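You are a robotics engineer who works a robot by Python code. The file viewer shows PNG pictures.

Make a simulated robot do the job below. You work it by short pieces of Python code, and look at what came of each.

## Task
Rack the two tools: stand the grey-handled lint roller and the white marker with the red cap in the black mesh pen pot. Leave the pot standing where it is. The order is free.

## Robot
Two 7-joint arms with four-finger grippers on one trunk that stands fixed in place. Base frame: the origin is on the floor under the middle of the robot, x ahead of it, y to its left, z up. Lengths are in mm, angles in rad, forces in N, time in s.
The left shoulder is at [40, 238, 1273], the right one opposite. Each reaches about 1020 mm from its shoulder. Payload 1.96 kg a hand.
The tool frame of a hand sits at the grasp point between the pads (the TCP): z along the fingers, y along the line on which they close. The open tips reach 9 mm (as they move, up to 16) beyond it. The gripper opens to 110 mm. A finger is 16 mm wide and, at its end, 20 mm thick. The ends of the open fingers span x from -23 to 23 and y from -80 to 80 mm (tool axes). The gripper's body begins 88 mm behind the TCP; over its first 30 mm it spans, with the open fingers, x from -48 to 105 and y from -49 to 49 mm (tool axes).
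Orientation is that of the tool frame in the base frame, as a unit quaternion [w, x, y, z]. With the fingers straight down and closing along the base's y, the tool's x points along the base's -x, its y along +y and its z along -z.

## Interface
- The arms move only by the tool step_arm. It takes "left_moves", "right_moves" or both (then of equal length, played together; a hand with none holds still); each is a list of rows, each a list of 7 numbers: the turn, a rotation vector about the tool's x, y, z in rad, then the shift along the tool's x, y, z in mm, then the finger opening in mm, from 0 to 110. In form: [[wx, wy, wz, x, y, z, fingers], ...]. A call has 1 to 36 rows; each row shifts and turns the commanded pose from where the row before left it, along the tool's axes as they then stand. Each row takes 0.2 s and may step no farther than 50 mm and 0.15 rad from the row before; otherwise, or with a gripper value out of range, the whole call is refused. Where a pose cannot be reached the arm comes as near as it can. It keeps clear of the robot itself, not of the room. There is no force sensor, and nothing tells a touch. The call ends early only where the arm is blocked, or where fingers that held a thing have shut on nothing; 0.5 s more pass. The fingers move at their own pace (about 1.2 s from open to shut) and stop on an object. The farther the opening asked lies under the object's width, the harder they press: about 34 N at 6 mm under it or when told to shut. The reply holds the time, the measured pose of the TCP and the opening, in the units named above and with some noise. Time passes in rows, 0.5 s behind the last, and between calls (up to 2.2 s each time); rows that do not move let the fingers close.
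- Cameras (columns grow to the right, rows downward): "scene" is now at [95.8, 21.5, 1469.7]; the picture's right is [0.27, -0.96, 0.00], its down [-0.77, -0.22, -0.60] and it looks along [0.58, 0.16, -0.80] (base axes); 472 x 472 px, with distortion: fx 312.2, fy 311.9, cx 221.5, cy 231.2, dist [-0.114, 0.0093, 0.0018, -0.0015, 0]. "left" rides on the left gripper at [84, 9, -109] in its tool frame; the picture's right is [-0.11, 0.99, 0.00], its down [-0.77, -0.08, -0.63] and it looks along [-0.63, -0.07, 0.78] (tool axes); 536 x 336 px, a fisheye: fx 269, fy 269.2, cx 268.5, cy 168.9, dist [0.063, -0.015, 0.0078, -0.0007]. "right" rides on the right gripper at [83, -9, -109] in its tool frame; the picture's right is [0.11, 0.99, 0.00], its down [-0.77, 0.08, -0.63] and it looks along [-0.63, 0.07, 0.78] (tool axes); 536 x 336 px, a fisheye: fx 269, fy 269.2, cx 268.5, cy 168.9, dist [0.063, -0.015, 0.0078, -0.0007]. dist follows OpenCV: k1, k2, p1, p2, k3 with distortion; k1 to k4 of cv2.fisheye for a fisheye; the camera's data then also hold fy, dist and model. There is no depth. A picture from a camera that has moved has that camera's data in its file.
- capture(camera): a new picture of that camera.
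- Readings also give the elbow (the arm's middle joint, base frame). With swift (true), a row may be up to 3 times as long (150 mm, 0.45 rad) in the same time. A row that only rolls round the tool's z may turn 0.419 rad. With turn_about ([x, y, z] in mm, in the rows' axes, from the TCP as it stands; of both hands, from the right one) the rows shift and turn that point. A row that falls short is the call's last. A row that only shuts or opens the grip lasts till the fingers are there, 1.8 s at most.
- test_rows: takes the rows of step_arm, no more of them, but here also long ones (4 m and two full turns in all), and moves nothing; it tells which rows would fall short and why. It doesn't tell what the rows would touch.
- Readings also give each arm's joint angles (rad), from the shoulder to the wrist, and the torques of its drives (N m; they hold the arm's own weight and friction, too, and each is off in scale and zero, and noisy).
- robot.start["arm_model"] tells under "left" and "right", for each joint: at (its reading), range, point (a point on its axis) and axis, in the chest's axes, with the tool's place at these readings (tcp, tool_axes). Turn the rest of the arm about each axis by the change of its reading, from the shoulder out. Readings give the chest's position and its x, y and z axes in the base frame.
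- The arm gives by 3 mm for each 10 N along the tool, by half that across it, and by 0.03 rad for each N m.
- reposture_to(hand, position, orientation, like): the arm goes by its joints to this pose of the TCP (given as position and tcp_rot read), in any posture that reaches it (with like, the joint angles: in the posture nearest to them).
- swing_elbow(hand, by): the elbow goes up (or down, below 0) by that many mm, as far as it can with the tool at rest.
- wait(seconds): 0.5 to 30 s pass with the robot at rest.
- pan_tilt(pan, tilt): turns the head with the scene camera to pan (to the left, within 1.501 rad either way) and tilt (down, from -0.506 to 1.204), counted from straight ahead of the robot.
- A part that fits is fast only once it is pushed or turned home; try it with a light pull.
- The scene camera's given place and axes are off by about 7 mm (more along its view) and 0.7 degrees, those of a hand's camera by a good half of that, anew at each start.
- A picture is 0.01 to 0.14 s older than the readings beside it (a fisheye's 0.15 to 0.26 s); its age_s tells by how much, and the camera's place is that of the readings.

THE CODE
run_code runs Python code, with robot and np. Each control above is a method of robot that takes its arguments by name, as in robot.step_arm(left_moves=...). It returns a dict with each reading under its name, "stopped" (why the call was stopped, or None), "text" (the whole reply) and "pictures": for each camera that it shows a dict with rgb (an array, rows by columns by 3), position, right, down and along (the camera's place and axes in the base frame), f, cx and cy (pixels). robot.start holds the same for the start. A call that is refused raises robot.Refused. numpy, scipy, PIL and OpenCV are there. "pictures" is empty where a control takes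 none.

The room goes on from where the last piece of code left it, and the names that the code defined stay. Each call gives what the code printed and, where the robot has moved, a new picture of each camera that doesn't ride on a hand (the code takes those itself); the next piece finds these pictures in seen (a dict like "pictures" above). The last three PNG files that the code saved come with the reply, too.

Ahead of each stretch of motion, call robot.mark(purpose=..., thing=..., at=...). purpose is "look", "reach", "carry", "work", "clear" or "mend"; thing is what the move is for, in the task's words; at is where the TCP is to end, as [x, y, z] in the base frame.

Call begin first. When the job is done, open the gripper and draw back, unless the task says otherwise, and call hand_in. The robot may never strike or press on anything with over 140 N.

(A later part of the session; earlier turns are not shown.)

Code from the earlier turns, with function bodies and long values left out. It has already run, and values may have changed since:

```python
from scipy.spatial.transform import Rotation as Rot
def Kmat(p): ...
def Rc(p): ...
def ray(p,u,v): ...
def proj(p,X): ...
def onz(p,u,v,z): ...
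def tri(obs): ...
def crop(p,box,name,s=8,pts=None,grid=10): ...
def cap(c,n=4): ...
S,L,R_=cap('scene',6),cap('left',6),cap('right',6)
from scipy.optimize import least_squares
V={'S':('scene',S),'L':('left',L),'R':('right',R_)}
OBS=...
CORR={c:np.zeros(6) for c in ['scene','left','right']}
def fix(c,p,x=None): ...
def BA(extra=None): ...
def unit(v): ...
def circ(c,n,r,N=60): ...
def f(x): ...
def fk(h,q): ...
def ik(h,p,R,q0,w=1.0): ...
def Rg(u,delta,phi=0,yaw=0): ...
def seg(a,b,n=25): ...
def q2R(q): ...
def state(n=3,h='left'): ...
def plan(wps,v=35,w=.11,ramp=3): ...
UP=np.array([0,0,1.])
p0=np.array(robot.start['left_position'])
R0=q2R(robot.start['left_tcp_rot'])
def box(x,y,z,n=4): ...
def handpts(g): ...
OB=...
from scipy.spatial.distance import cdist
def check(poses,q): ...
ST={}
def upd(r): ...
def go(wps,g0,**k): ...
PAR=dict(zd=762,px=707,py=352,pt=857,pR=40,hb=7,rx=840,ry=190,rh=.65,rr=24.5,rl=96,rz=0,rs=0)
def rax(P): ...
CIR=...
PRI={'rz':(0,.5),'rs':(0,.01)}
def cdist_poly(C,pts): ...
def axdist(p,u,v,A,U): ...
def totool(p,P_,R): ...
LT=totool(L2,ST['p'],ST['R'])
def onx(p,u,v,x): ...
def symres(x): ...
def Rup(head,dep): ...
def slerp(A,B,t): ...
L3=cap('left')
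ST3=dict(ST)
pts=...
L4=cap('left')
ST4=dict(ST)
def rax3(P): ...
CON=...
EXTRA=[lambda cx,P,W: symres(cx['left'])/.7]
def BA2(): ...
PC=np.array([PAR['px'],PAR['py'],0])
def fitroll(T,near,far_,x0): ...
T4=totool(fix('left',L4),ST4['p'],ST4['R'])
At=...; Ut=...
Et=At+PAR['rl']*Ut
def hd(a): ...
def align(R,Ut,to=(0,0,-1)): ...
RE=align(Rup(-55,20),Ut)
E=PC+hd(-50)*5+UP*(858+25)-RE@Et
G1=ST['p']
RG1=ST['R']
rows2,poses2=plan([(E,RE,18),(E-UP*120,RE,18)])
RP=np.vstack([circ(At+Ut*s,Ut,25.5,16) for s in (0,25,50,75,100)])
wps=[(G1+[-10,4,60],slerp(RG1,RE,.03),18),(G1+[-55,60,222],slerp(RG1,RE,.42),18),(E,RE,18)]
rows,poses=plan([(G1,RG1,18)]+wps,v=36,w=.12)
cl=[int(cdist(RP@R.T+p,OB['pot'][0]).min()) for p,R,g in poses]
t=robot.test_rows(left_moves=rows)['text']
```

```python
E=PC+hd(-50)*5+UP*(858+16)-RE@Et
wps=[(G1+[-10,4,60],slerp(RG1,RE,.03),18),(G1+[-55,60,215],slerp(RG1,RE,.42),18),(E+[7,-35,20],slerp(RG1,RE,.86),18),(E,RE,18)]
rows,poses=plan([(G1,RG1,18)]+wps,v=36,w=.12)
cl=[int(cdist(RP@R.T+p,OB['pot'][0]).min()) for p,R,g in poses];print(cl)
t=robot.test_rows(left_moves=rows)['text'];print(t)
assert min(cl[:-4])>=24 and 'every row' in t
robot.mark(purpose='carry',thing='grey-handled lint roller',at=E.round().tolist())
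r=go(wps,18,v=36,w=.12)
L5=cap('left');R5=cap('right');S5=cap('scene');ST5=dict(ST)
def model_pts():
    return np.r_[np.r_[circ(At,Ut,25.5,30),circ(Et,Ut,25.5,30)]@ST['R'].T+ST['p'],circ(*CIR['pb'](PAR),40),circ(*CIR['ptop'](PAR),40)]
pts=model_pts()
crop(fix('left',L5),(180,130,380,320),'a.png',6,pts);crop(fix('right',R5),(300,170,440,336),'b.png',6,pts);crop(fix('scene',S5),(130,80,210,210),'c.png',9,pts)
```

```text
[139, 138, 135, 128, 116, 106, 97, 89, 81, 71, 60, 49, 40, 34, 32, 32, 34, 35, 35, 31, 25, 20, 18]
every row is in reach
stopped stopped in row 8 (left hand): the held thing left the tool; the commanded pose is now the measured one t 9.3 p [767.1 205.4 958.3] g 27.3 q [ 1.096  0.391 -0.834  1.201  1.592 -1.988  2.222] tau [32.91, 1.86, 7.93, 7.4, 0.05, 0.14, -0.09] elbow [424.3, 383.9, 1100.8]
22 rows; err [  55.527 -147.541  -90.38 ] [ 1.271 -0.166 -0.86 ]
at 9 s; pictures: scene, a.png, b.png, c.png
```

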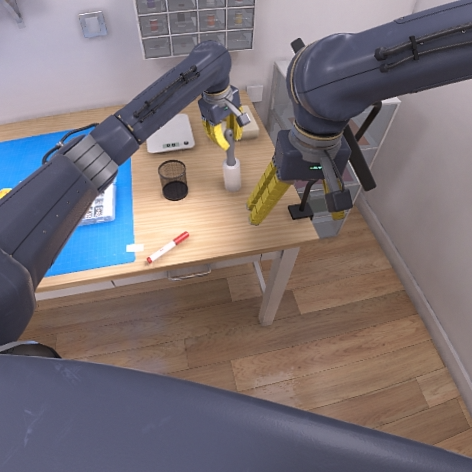

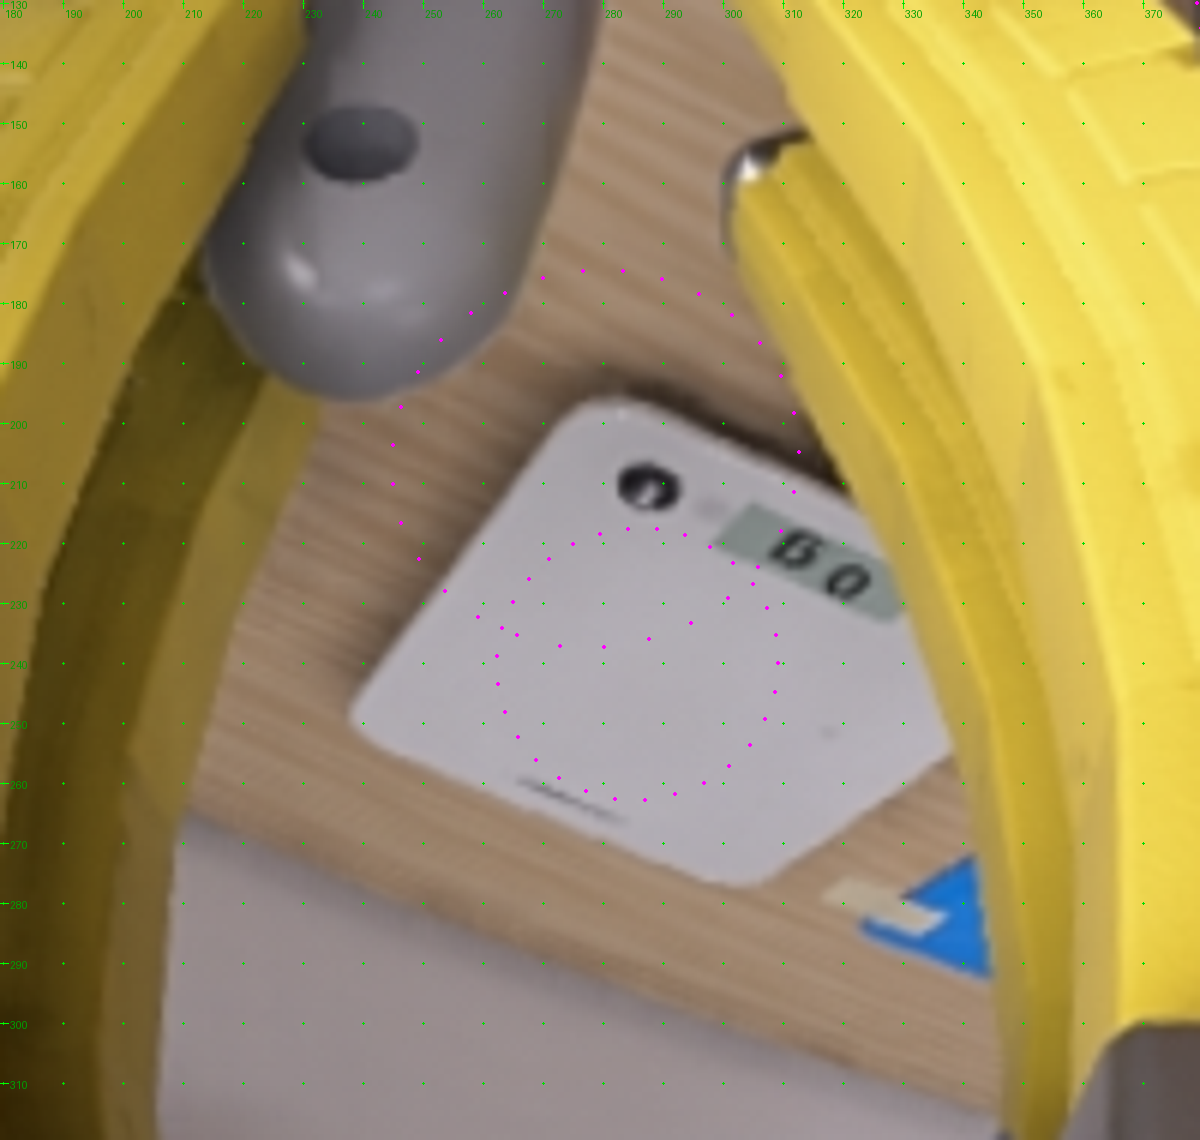

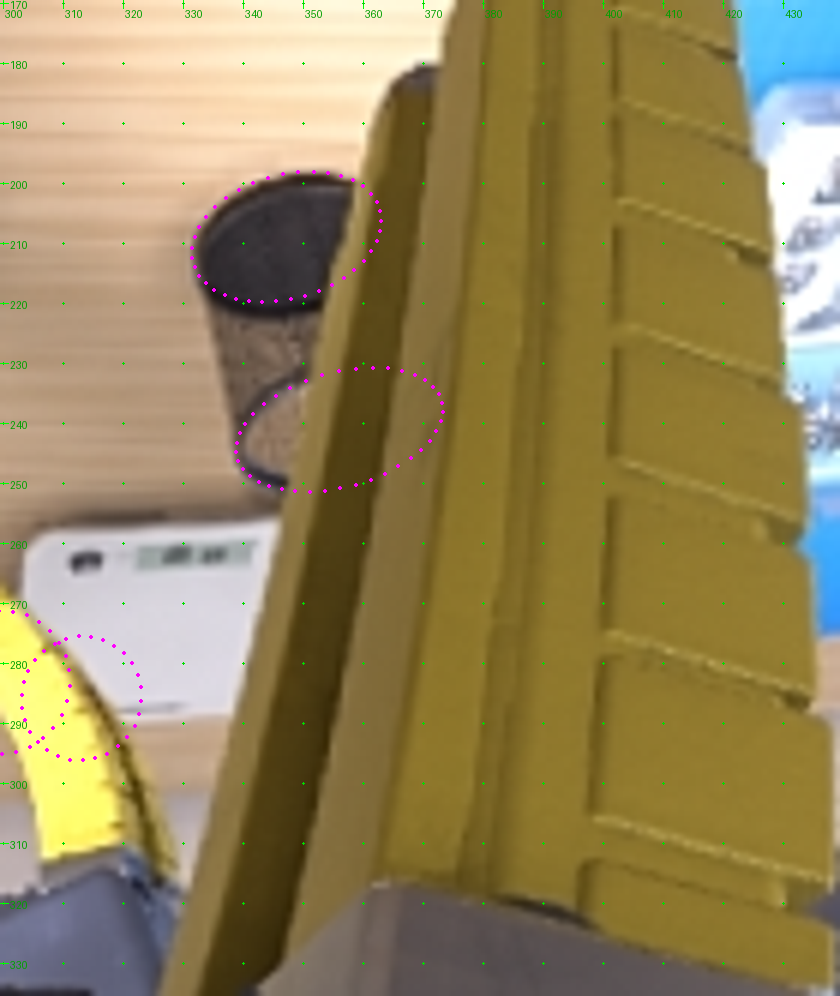

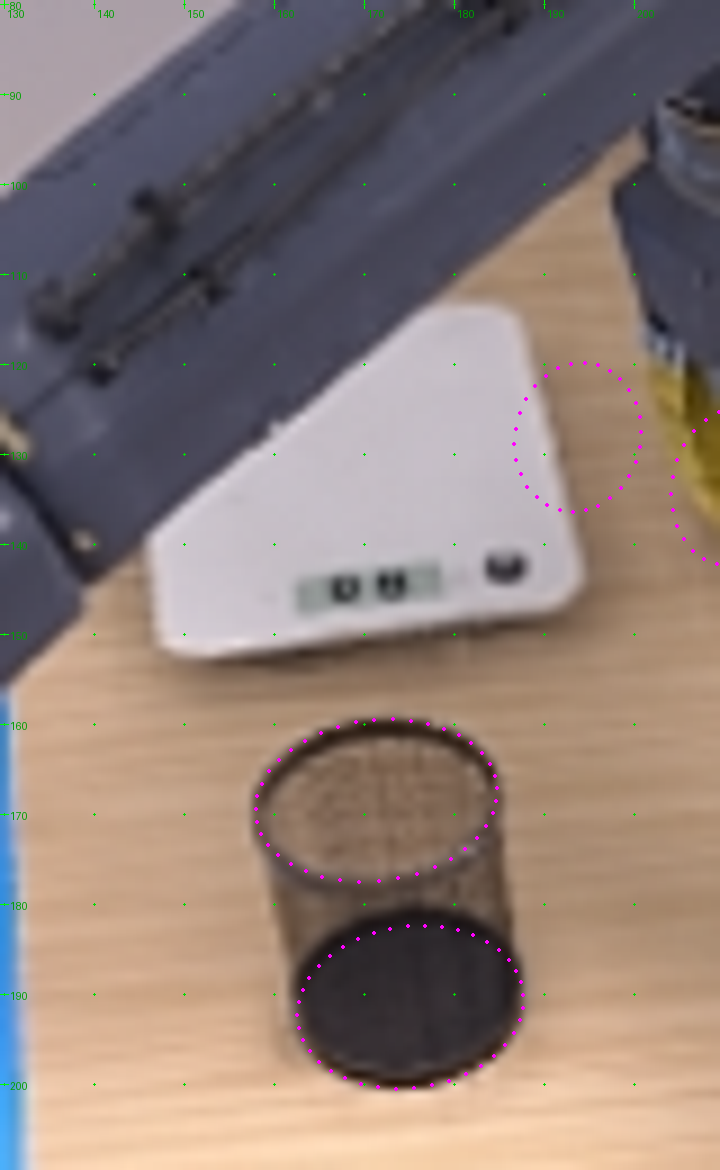

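```python
L6=cap('left');R6=cap('right');S6=cap('scene')
crop(fix('left',L6),(0,0,536,336),'a.png',2,grid=50);crop(fix('right',R6),(240,190,350,330),'b.png',8);crop(fix('scene',S6),(195,85,270,205),'c.png',10)
print(np.abs(L6['rgb'].astype(int)-L5['rgb']).mean())
```

```text
5.1941871742478085
at 9 s; pictures: a.png, b.png, c.png
```

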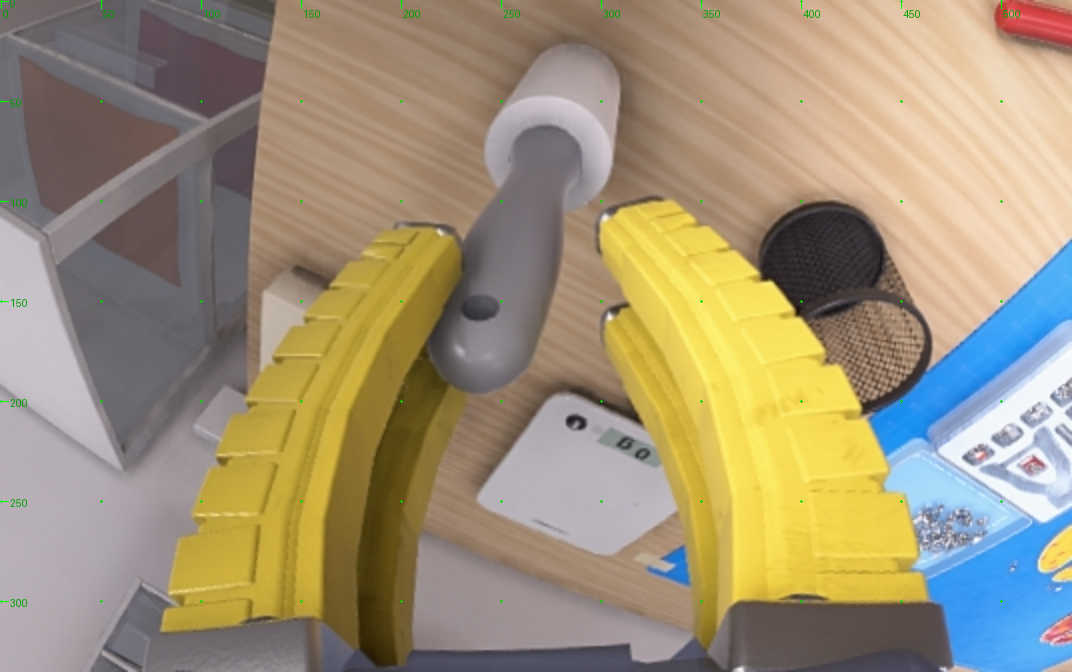

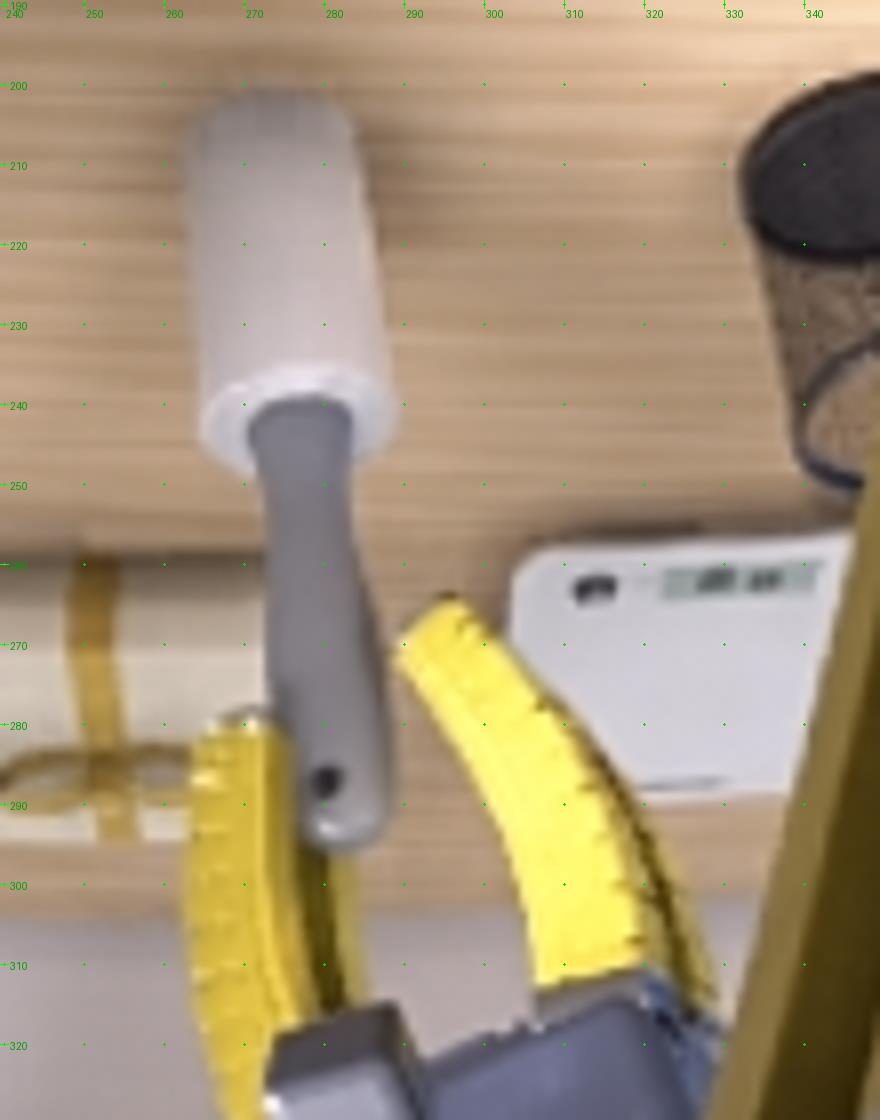

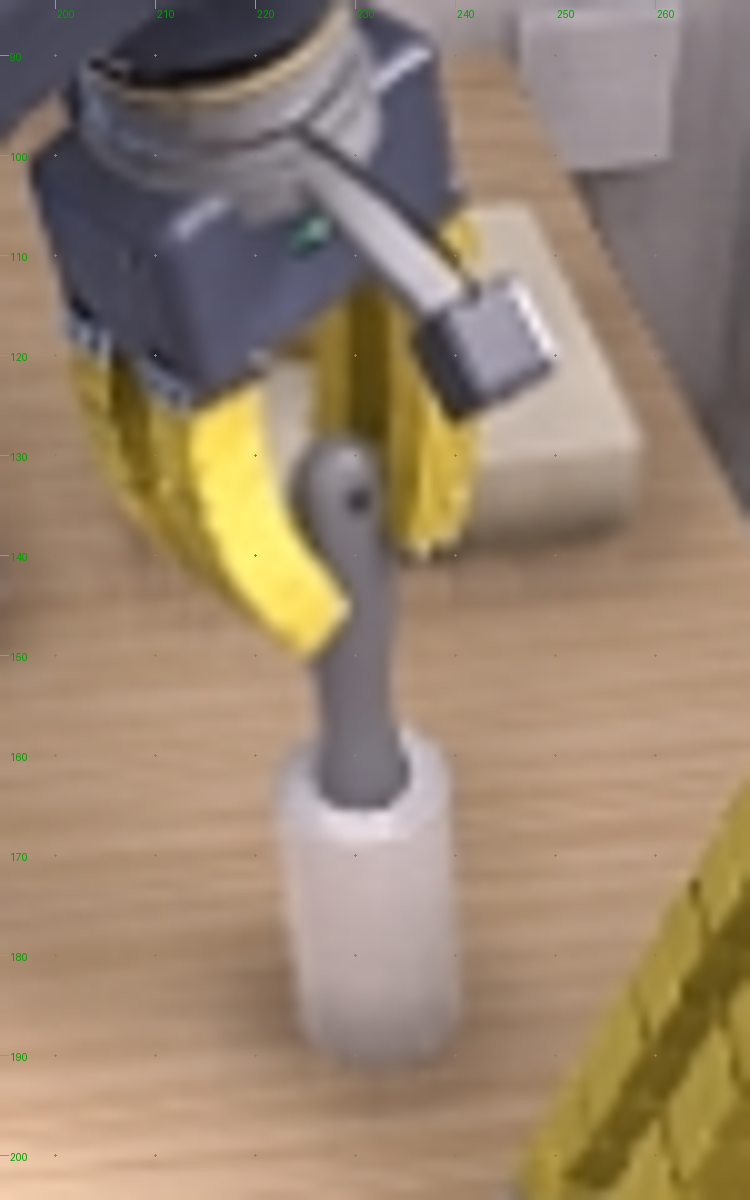

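```python
V['L6']=('left',L6);V['R6']=('right',R6);V['S6']=('scene',S6)
crop(L6,(205,10,325,205),'a.png',6);crop(fix('left',L6),(370,90,475,215),'b.png',9,np.r_[circ(*CIR['pb'](PAR),40),circ(*CIR['ptop'](PAR),40)]);crop(L5,(205,10,325,205),'c.png',6)
```

```text
at 9 s; pictures: a.png, b.png, c.png
```

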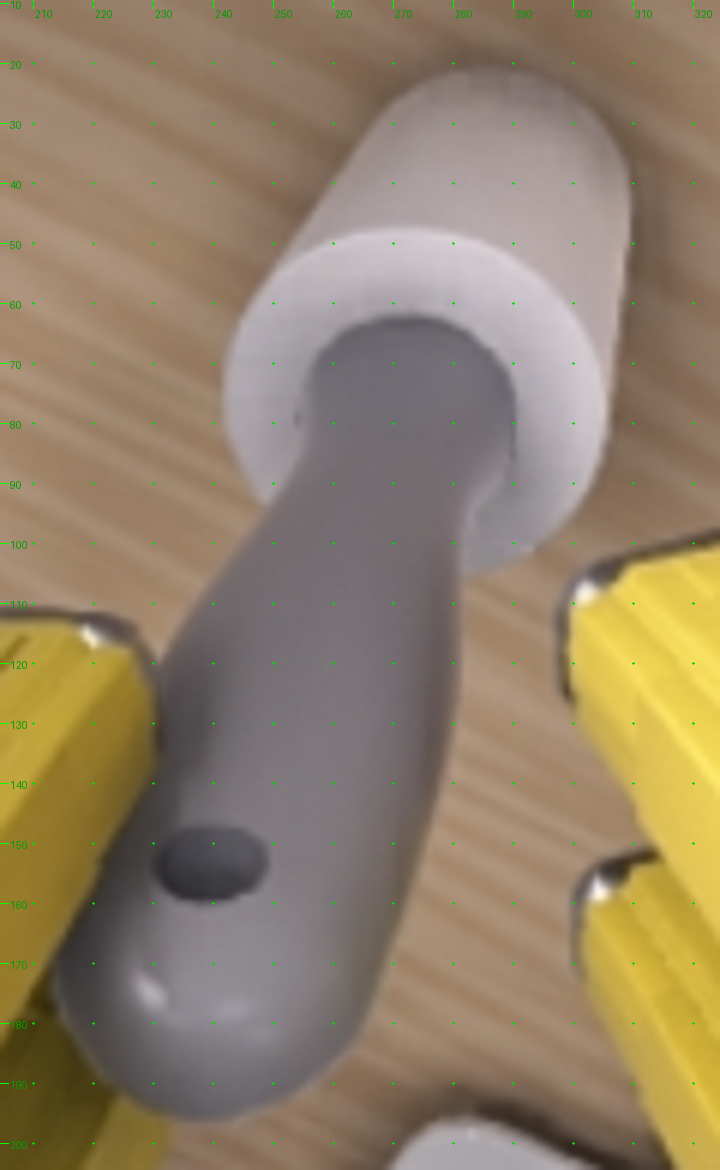

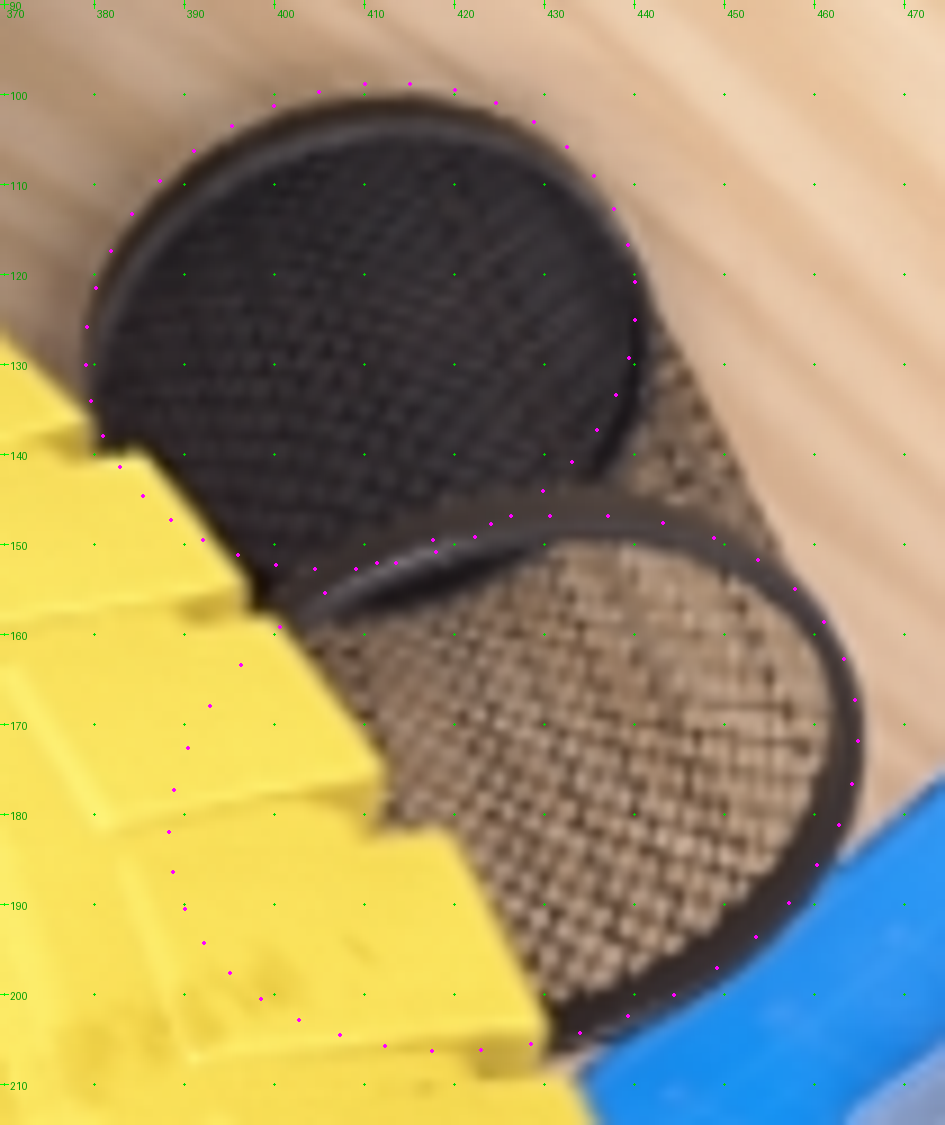

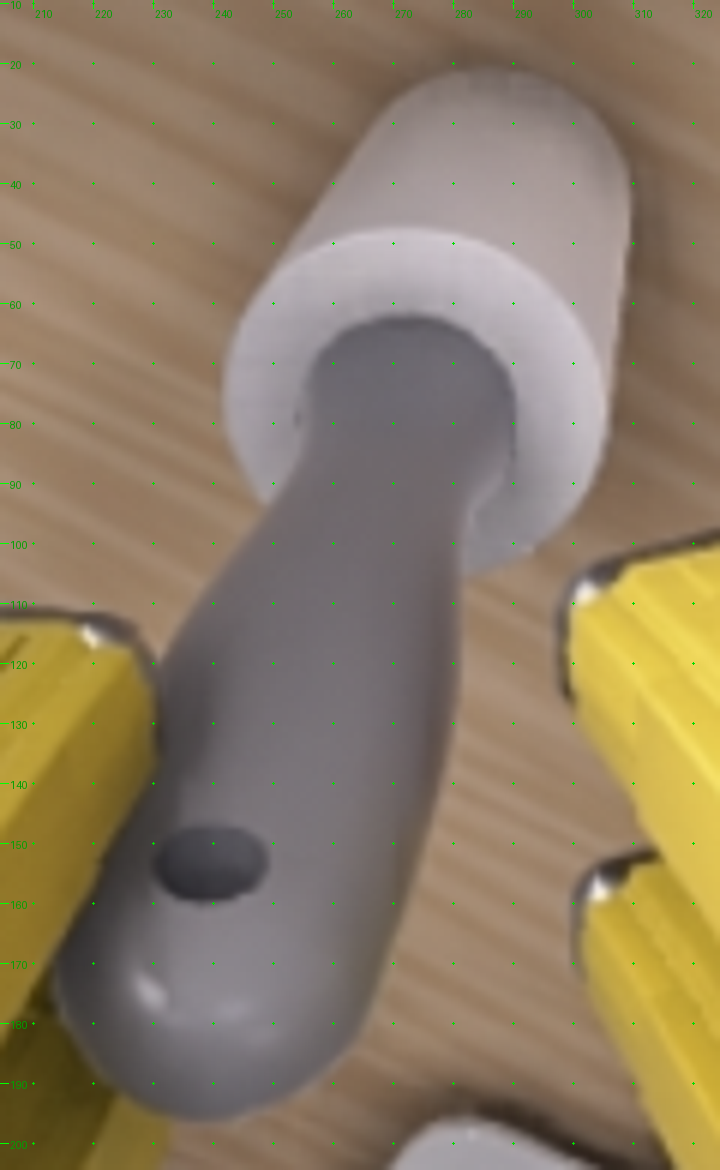

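```python
OBS['btn'][1].append(('L6',287.5,210.5));OBS['logo'][1].append(('L6',274.5,262.5));OBS['d1'][1].append(('L6',312,221));OBS['d2'][1].append(('L6',320.7,226.5))
OBS['hole6']=(None,[('L6',239.5,153.3),('R6',280.3,287),('S6',230.4,134.3)])
PAR.update(sx=770,sy=200,sz=862,sa=0,sb=0)
def rax6(P): return np.array([P['sx'],P['sy'],P['sz']]),unit([P['sa'],P['sb'],-1])
CIR['rn6']=lambda P:(rax6(P)[0],rax6(P)[1],P['rr']);CIR['rf6']=lambda P:(rax6(P)[0]+P['rl']*rax6(P)[1],rax6(P)[1],P['rr'])
CON+=[('rn6','L6',[(241.5,75),(249,56.5),(271,47.2),(294,56),(305.3,78),(299,96),(285,104.5),(246,90)]),('rf6','L6',[(270,26),(286,20.7),(302,26.5),(309,39)]),
('rn6','R6',[(264.3,243),(289.2,241),(277,235.2),(269,248)]),('rf6','R6',[(273,200.5),(265,203.3),(281.5,202.7)]),
('rn6','S6',[(222.2,164),(239.6,163),(231,168.8)]),('rf6','S6',[(232.5,191.5),(225.5,188.5),(239.7,187.5)]),
('pb','L6',[(412,100),(395,104),(383,116),(428,104)]),('pband','L6',[(441.7,130),(437,141.5),(415,156.5)]),('ptopin','L6',[(436,149.6),(450,152.5),(422,150.7)]),('ptop','L6',[(465.3,172),(457,192),(440,203)])]
PT=BA2()
A6,U6=rax6(PAR);print('top of roll',A6,U6,'bottom',A6+PAR['rl']*U6,'hole',PT['hole6'])
print(ST['p'],ST['R'])
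At=ST['R'].T@(A6-ST['p']);Ut=ST['R'].T@U6;print(At,Ut)
for s in [0,60,80,90,100,110,125]: print(s,At-s*Ut)
```

```text
off pband L [1.061 1.075 0.135]
  off rn L2 [-0.326 -0.108 -0.325 -0.127 -0.316 -1.722 -0.135]
  off rn R2 [-0.876 -1.035]
scene [-3.504 -3.701 -6.064] [-0.991 -0.294 -8.412]
left [-9.989  3.112  7.085] [-0.17   2.718  3.993]
right [-6.277  3.328  0.639] [ 1.677 -1.131  0.208]
zd 760.386 +- 1.76; px 712.343 +- 1.41; py 355.846 +- 0.91; pt 857.552 +- 1.87; pR 39.79 +- 0.22; hb 9.305 +- 0.47; rx 866.421 +- 1.93; ry 214.331 +- 1.56; rh 0.702 +- 0.01; rr 25.705 +- 0.18; rl 99.159 +- 1.61; rz -0.01 +- 0.47; rs 0.009 +- 0.01; r3x 863.359 +- 1.84; r3y 219.869 +- 1.45; r3h 0.705 +- 0.01; sx 783.528 +- 1.39; sy 194.094 +- 1.19; sz 860.135 +- 2.11; sa 0.03 +- 0.01; sb -0.064 +- 0.01; rms 0.5943562519877693 max 3.145143064887124
top of roll [783.528 194.094 860.135] [ 0.03  -0.063 -0.998] bottom [786.491 187.804 761.22 ] hole [773.994 193.402 967.448]
[767.1 205.4 958.3] [[-0.523 -0.829  0.199]
 [-0.852  0.51  -0.116]
 [-0.005 -0.231 -0.973]]
[  1.57    3.251 100.105] [0.044 0.173 0.984]
0 [  1.57    3.251 100.105]
60 [-1.054 -7.121 41.067]
80 [ -1.929 -10.578  21.387]
90 [ -2.366 -12.306  11.547]
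100 [ -2.803 -14.035   1.708]
110 [ -3.241 -15.764  -8.132]
125 [ -3.897 -18.357 -22.892]
at 9 s; pictures: none, as the robot has not moved
```

```python
Ts=[totool(L,p0,R0),LT,totool(L3,ST3['p'],ST3['R']),totool(L4,ST4['p'],ST4['R'])]
MP=np.mean([t['position'] for t in Ts],0);MR=Rot.from_matrix([Rc(t) for t in Ts]).mean().as_matrix();print(MP,[t['position'] for t in Ts],MR.T)
MP=np.array([84,8.8,-108.7])
def toolof(p):
    R=Rot.from_matrix(Rc(p)@MR.T).as_matrix();return p['position']-R@MP,R
p6,R6t=toolof(L6);print(p6,ST['p'],Rot.from_matrix(R6t@ST['R'].T).as_rotvec())
At=R6t.T@(A6-p6);Ut=R6t.T@U6
for s in [0,60,80,90,100,110,125]: print(s,At-s*Ut)
print('hole',R6t.T@(PT['hole6']-p6))
L6f,R6f,S6f,Lf=fix('left',L6),fix('right',R6),fix('scene',S6),fix('left',L)
for p,a,b in [(L6f,(252,90),(282.5,95)),(L6f,(240,107),(281.3,115)),(L6f,(232,120),(280,130)),(L6f,(213.5,168),(265,182)),(R6f,(272.5,270),(288,270)),(R6f,(272.5,255),(283.7,255))]:
    a,b=axdist(p,*a,A6,U6),axdist(p,*b,A6,U6);print(a,b,abs(a[1]-b[1]))
crop(L,(30,145,100,225),'a.png',12,grid=5)
crop(L6f,(150,10,390,260),'b.png',4,seg(A6,A6-120*U6,13))
crop(L4,(150,10,390,260),'c.png',4)
```

```text
[  83.957    8.399 -108.455] [array([  84.727,    8.069, -108.7  ]), array([  83.832,    8.833, -107.677]), array([  82.842,    8.466, -109.328]), array([  84.428,    8.227, -108.117])] [[-0.107  0.994  0.   ]
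 [-0.772 -0.083 -0.63 ]
 [-0.627 -0.067  0.776]]
[768.738 205.388 957.994] [767.1 205.4 958.3] [-0.002  0.    -0.002]
0 [ 2.228  4.605 99.481]
60 [-0.296 -5.801 40.445]
80 [-1.138 -9.269 20.766]
90 [ -1.559 -11.004  10.926]
100 [ -1.98  -12.738   1.087]
110 [ -2.4   -14.472  -8.753]
125 [ -3.032 -17.074 -23.512]
hole [  7.414 -12.661  -6.738]
(np.float64(-32.6), np.float64(-11.0)) (np.float64(-24.0), np.float64(10.8)) 21.8
(np.float64(-59.0), np.float64(-13.2)) (np.float64(-51.5), np.float64(13.3)) 26.5
(np.float64(-74.9), np.float64(-14.0)) (np.float64(-68.4), np.float64(14.6)) 28.6
(np.float64(-114.2), np.float64(-12.1)) (np.float64(-112.1), np.float64(13.2)) 25.299999999999997
(np.float64(-64.9), np.float64(-14.9)) (np.float64(-68.9), np.float64(15.3)) 30.200000000000003
(np.float64(-30.0), np.float64(-12.0)) (np.float64(-33.0), np.float64(10.7)) 22.7
at 9 s; pictures: a.png, b.png, c.png
```

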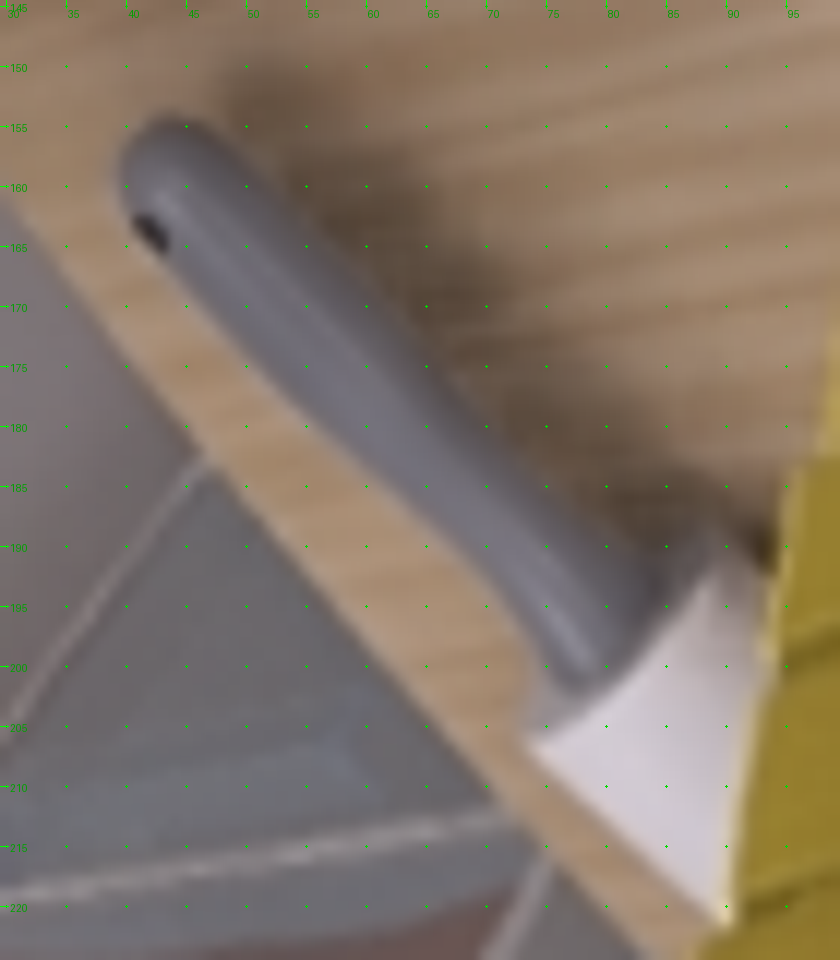

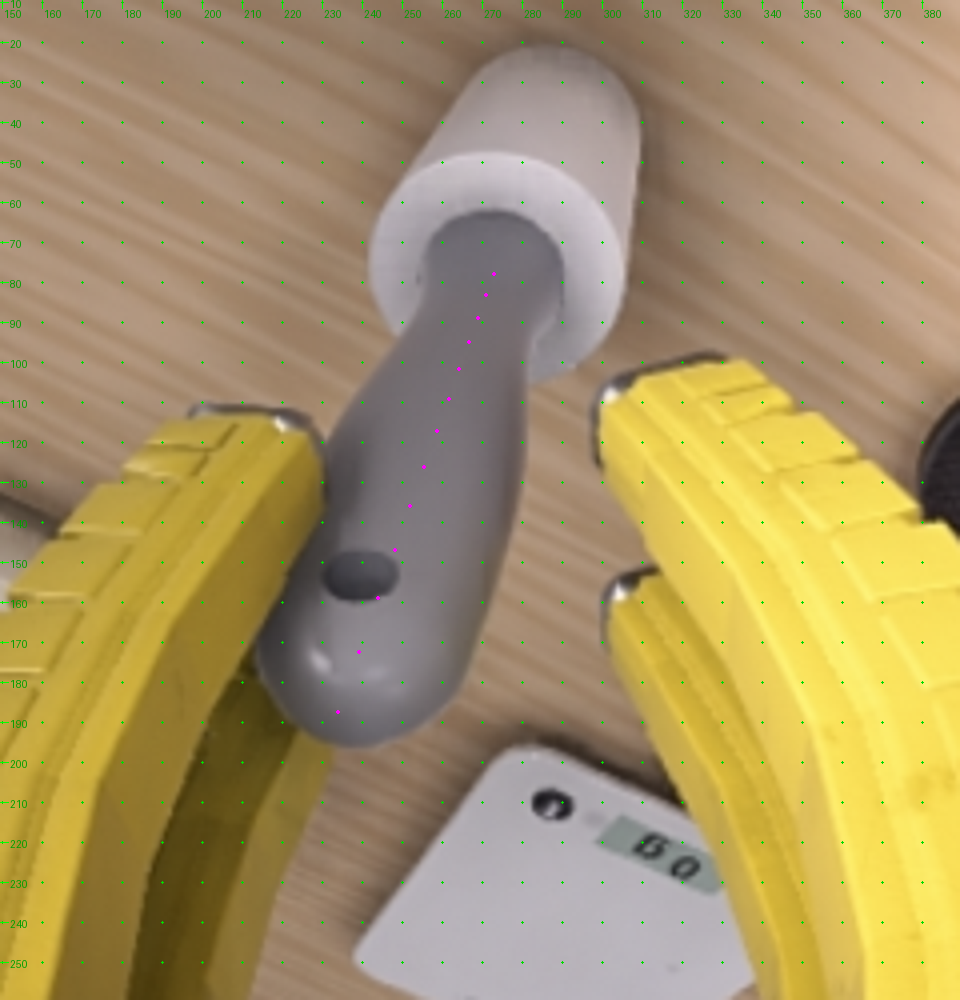

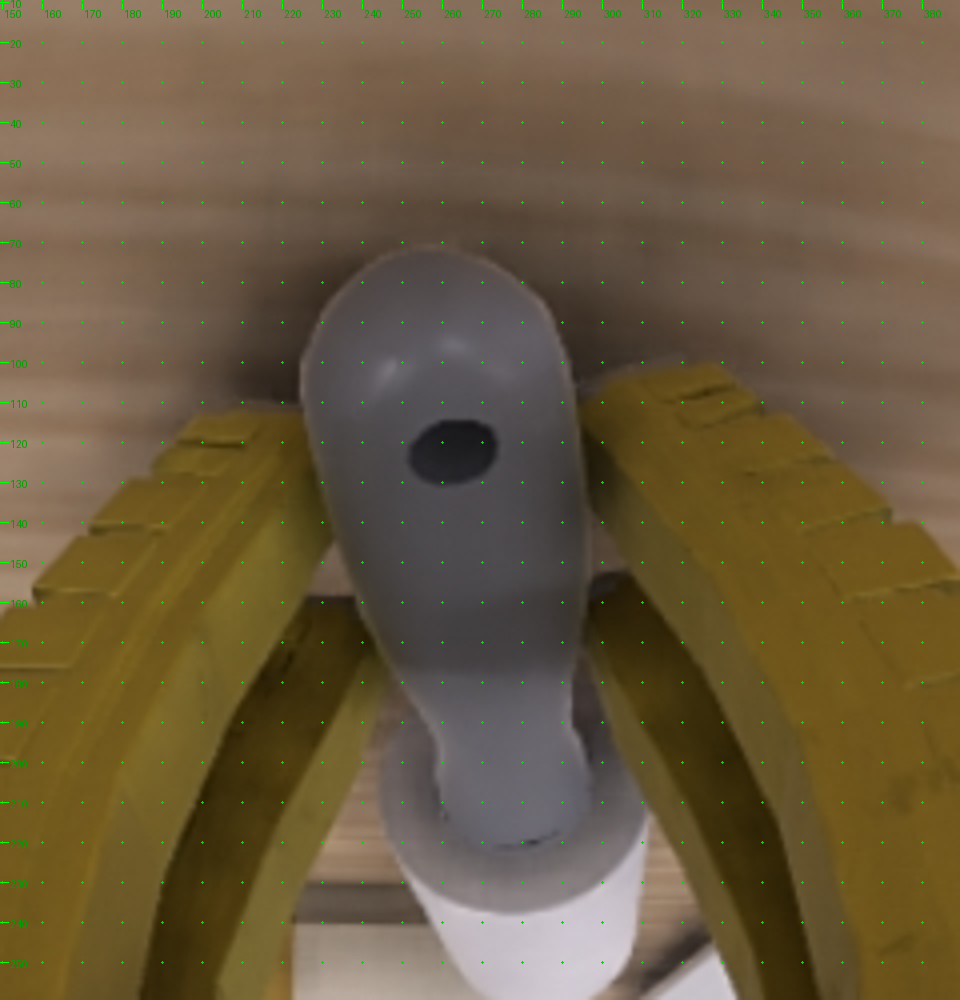

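```python
ST['p'],ST['R']=p6,R6t
def Rdown(xh): x=hd(xh);z=-UP;return np.stack([x,np.cross(z,x),z],1)
hv=PT['hole6']-A6;hv=hv-(hv@U6)*U6;print('hole dir',np.degrees(np.arctan2(hv[1],hv[0])),np.linalg.norm(hv))
B=A6+PAR['rl']*U6
RV=Rdown(155);G2=np.array([B[0],B[1],760.5+99+75])
wps=[(np.array([B[0]-3,B[1]+3,955]),Rdown(-128),54),(G2,RV,50)]
rowsA,posesA=plan([(ST['p'],ST['R'],27)]+wps,v=12,w=.14)
print(len(rowsA),robot.test_rows(left_moves=rowsA)['text'])
def longrows(ws): return [[float(x) for x in [*Rot.from_matrix(a[1].T@b[1]).as_rotvec(),*(a[1].T@(b[0]-a[0])),30]] for a,b in zip(ws,ws[1:])]
PC=np.array([PAR['px'],PAR['py'],0]);ZD=PAR['zd']
MG=np.array([461,315,779.]);RM=Rdown(150)
base=[(ST['p'],ST['R']),(G2,RV),(G2+UP*120,RV),(PC+UP*1055,RV),(PC+UP*937,RV),(PC+UP*1020,RV),(MG+UP*80,RM),(MG,RM),(MG+UP*80,RM)]
print(robot.test_rows(left_moves=longrows(base))['text'])
q=ST['q']
for a,b in zip(base,base[1:]):
    for t in np.linspace(0,1,8)[1:]: q,e=ik('left',a[0]*(1-t)+b[0]*t,slerp(a[1],b[1],t),q)
    print(b[0].round(),q,round(e,1))
qb=q
for h in [-60,-35,-20,0,20,40,60,75]:
    F=(PC-hd(h)*27+UP*1000,Rup(h,0));F2=(F[0]-UP*115,F[1])
    print(h,robot.test_rows(left_moves=longrows(base+[F,F2]))['text'])
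    q=qb;em=0
    for a,b in [(base[-1],F),(F,F2)]:
        for t in np.linspace(0,1,20)[1:]: q,e=ik('left',a[0]*(1-t)+b[0]*t,slerp(a[1],b[1],t),q);em=max(em,e)
        print('   ',q,round(em,1),fk('left',q)[2][3].round())
```

```text
hole dir -130.15861842790687 9.814356759181509
15 every row is in reach
every row is in reach
[786. 188. 934.] [ 1.216  0.187 -0.876  0.751  1.59  -2.096  0.67 ] 0.0
[ 786.  188. 1054.] [ 1.357  0.21  -0.876  0.82   1.845 -2.377  0.896] 0.0
[ 712.  356. 1055.] [ 1.256  0.611 -0.891  1.229  2.119 -2.495  0.995] 0.0
[712. 356. 937.] [ 1.046  0.557 -0.771  1.185  1.792 -2.291  0.767] 0.0
[ 712.  356. 1020.] [ 1.19   0.6   -0.855  1.227  2.023 -2.437  0.932] 0.0
[461. 315. 859.] [ 0.621  0.895 -0.841  2.068  1.807 -2.162  1.146] 0.0
[461. 315. 779.] [ 0.468  0.821 -0.795  1.945  1.576 -2.031  0.963] 0.0
[461. 315. 859.] [ 0.625  0.897 -0.846  2.068  1.806 -2.158  1.144] 0.0
-60 every row is in reach
    [ 0.566  0.76  -0.351  1.153  2.736 -1.294  1.966] 0.0 [ 243.  535. 1012.]
    [ 0.579  0.62  -0.342  0.809  2.795 -1.503  1.78 ] 0.0 [267. 486. 983.]
-35 every row is in reach
    [ 0.34   0.882 -0.41   1.6    2.5   -0.385  1.77 ] 0.0 [ 166.  572. 1008.]
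    [ 0.263  0.664 -0.275  1.342  2.577 -0.636  1.569] 0.0 [163. 504. 940.]
-20 every row is in reach
    [ 1.37   1.089 -2.074  1.781 -0.92  -0.892 -0.306] 0.0 [ 263.  617. 1211.]
    [ 1.148  0.948 -2.061  1.531 -1.033 -1.059 -0.09 ] 0.0 [ 291.  581. 1143.]
0 every row is in reach
    [ 1.546  0.893 -2.368  1.916 -0.196 -1.526 -0.336] 0.0 [ 335.  569. 1242.]
    [ 1.3    0.779 -2.338  1.667 -0.278 -1.591 -0.164] 0.0 [ 353.  532. 1162.]
20 every row is in reach
    [ 1.616  0.629 -2.49   1.915  0.527 -2.111  0.004] 0.0 [ 410.  482. 1263.]
    [ 1.386  0.536 -2.495  1.666  0.462 -2.092  0.118] 0.0 [ 419.  447. 1175.]
40 every row is in reach
    [ 1.551  0.49  -2.348  1.779  1.139 -2.513  0.253] 0.0 [ 441.  426. 1242.]
    [ 1.362  0.385 -2.417  1.529  1.026 -2.371  0.291] 0.0 [ 444.  384. 1162.]
60 every row is in reach
    [ 1.538  0.324 -2.32   1.523  1.766 -2.812  0.567] 0.0 [ 466.  356. 1237.]
    [ 1.297  0.269 -2.273  1.258  1.437 -2.576  0.375] 0.0 [ 451.  332. 1135.]
75 every row is in reach
    [ 1.54   0.185 -2.386  1.256  2.073 -2.812  0.596] 0.0 [ 478.  297. 1236.]
    [ 1.245  0.155 -2.207  0.944  1.65  -2.642  0.358] 0.0 [ 452.  280. 1113.]
at 9 s; pictures: scene
```

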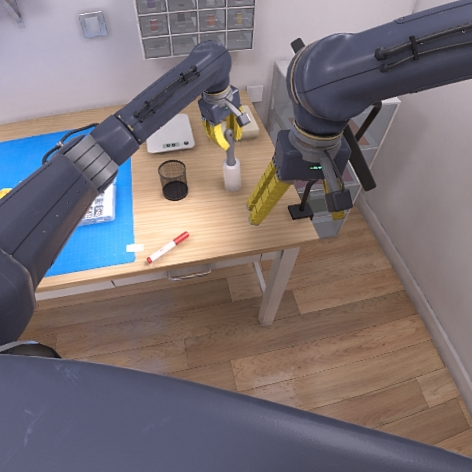

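```python
RV=Rdown(138)
W=np.array([B[0]-2,B[1]+2,950])
rows,poses=plan([(ST['p'],ST['R'],27),(W,slerp(ST['R'],Rdown(-126),.6),56),(G2,RV,50)],v=12,w=.14)
_=check(poses[::3],ST['q'])
robot.mark(purpose='mend',thing='grey-handled lint roller',at=G2.round().tolist())
r=go([(W,slerp(ST['R'],Rdown(-126),.6),56)],56,v=9,w=.06,ramp=2)
L7=cap('left');R7=cap('right');S7=cap('scene');ST7=dict(ST)
pts=np.r_[circ([B[0],B[1],761],UP,25.6,30),circ([B[0],B[1],860],UP,25.6,30),seg([B[0],B[1],860],[B[0],B[1],980],13)]
crop(fix('left',L7),(150,0,390,260),'a.png',4,pts);crop(fix('right',R7),(240,190,350,330),'b.png',6,pts)
```

```text
[769. 205. 958.] e0.0 [ 1.1   0.39 -0.83  1.19  1.59 -1.99  2.22] elb [ 423.  383. 1102.] {'panel': (116, 113), 'post': (192, 258), 'pot': (109, 210), 'rhand': (217, 203)} desk 173
[782. 192. 952.] e0.0 [ 1.17  0.28 -0.87  0.97  1.61 -2.06  2.16] elb [ 446.  338. 1125.] {'panel': (97, 77), 'post': (172, 238), 'pot': (111, 219), 'rhand': (233, 182)} desk 169
[786. 188. 941.] e0.0 [ 1.19  0.24 -0.87  0.86  1.61 -2.06  1.73] elb [ 453.  318. 1131.] {'panel': (103, 72), 'post': (178, 231), 'pot': (108, 214), 'rhand': (238, 171)} desk 160
[786. 188. 937.] e0.0 [ 1.2   0.22 -0.87  0.81  1.61 -2.07  1.3 ] elb [ 455.  310. 1134.] {'panel': (106, 70), 'post': (172, 230), 'pot': (107, 212), 'rhand': (244, 167)} desk 157
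[786. 188. 935.] e0.0 [ 1.21  0.2  -0.87  0.78  1.6  -2.08  0.88] elb [ 457.  303. 1137.] {'panel': (98, 67), 'post': (178, 227), 'pot': (107, 212), 'rhand': (261, 161)} desk 157
[786. 188. 935.] e0.0 [ 1.21  0.19 -0.88  0.75  1.59 -2.09  0.48] elb [ 459.  297. 1140.] {'panel': (99, 63), 'post': (172, 224), 'pot': (117, 214), 'rhand': (271, 156)} desk 157
stopped None t 10.9 p [784.1 190.8 951.3] g 56.7 q [ 1.183  0.269 -0.878  0.935  1.621 -2.066  2.136] tau [35.25, 1.34, 6.55, 7.96, 0.03, -0.06, -0.07] elbow [449.7, 330.6, 1128.9]
5 rows; err [-0.391  0.996  1.3  ] [ 0.003  0.    -0.002]
at 11 s; pictures: scene, a.png, b.png
```

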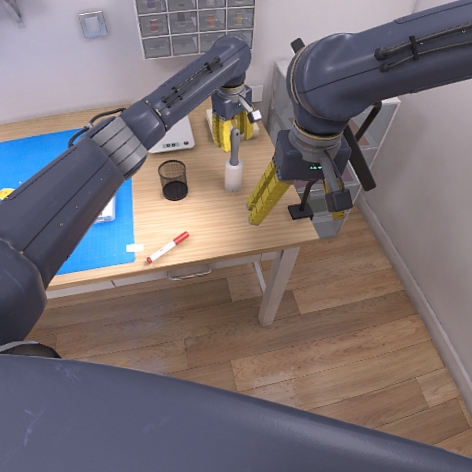

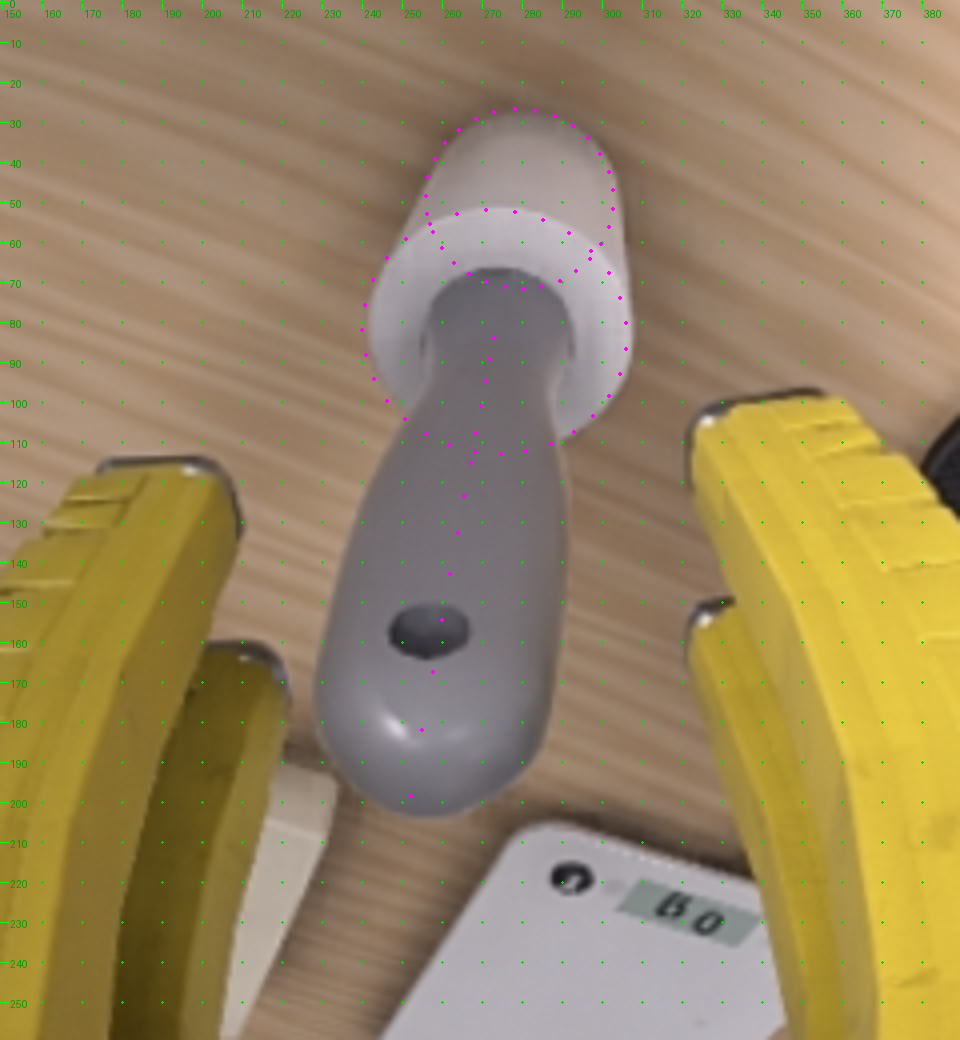

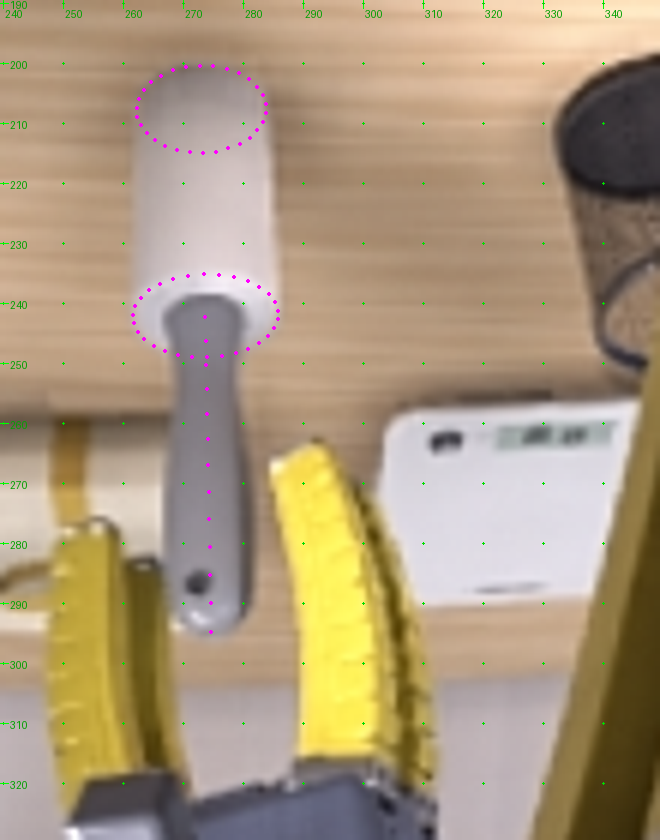

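```python
RV=Rdown(141);G2=np.array([B[0]-.7,B[1]+.4,760.5+99+68])
robot.mark(purpose='mend',thing='grey-handled lint roller',at=G2.round().tolist())
rows,poses=plan([(ST['p'],ST['R'],56),(G2+UP*12,Rdown(-160),56),(G2,RV,46)],v=12,w=.145,ramp=2)
rows.append([0,0,0,0,0,0,0])
r=robot.step_arm(left_moves=rows);upd(r)
L8=cap('left');R8=cap('right');S8=cap('scene');ST8=dict(ST)
pts2=np.r_[pts,circ(*CIR['pb'](PAR),40),circ(*CIR['ptop'](PAR),40)]
crop(fix('left',L8),(0,0,536,336),'a.png',2,pts2,grid=50);crop(fix('right',R8),(240,190,350,330),'b.png',6,pts)
```

```text
stopped None t 15.0 p [784.8 188.  927. ] g 9.0 q [ 1.206  0.183 -0.871  0.745  1.576 -2.084  0.421] tau [35.82, 0.61, 5.31, 8.24, 0.01, -0.17, -0.01] elbow [460.5, 293.4, 1136.7]
at 15 s; pictures: scene, a.png, b.png
```

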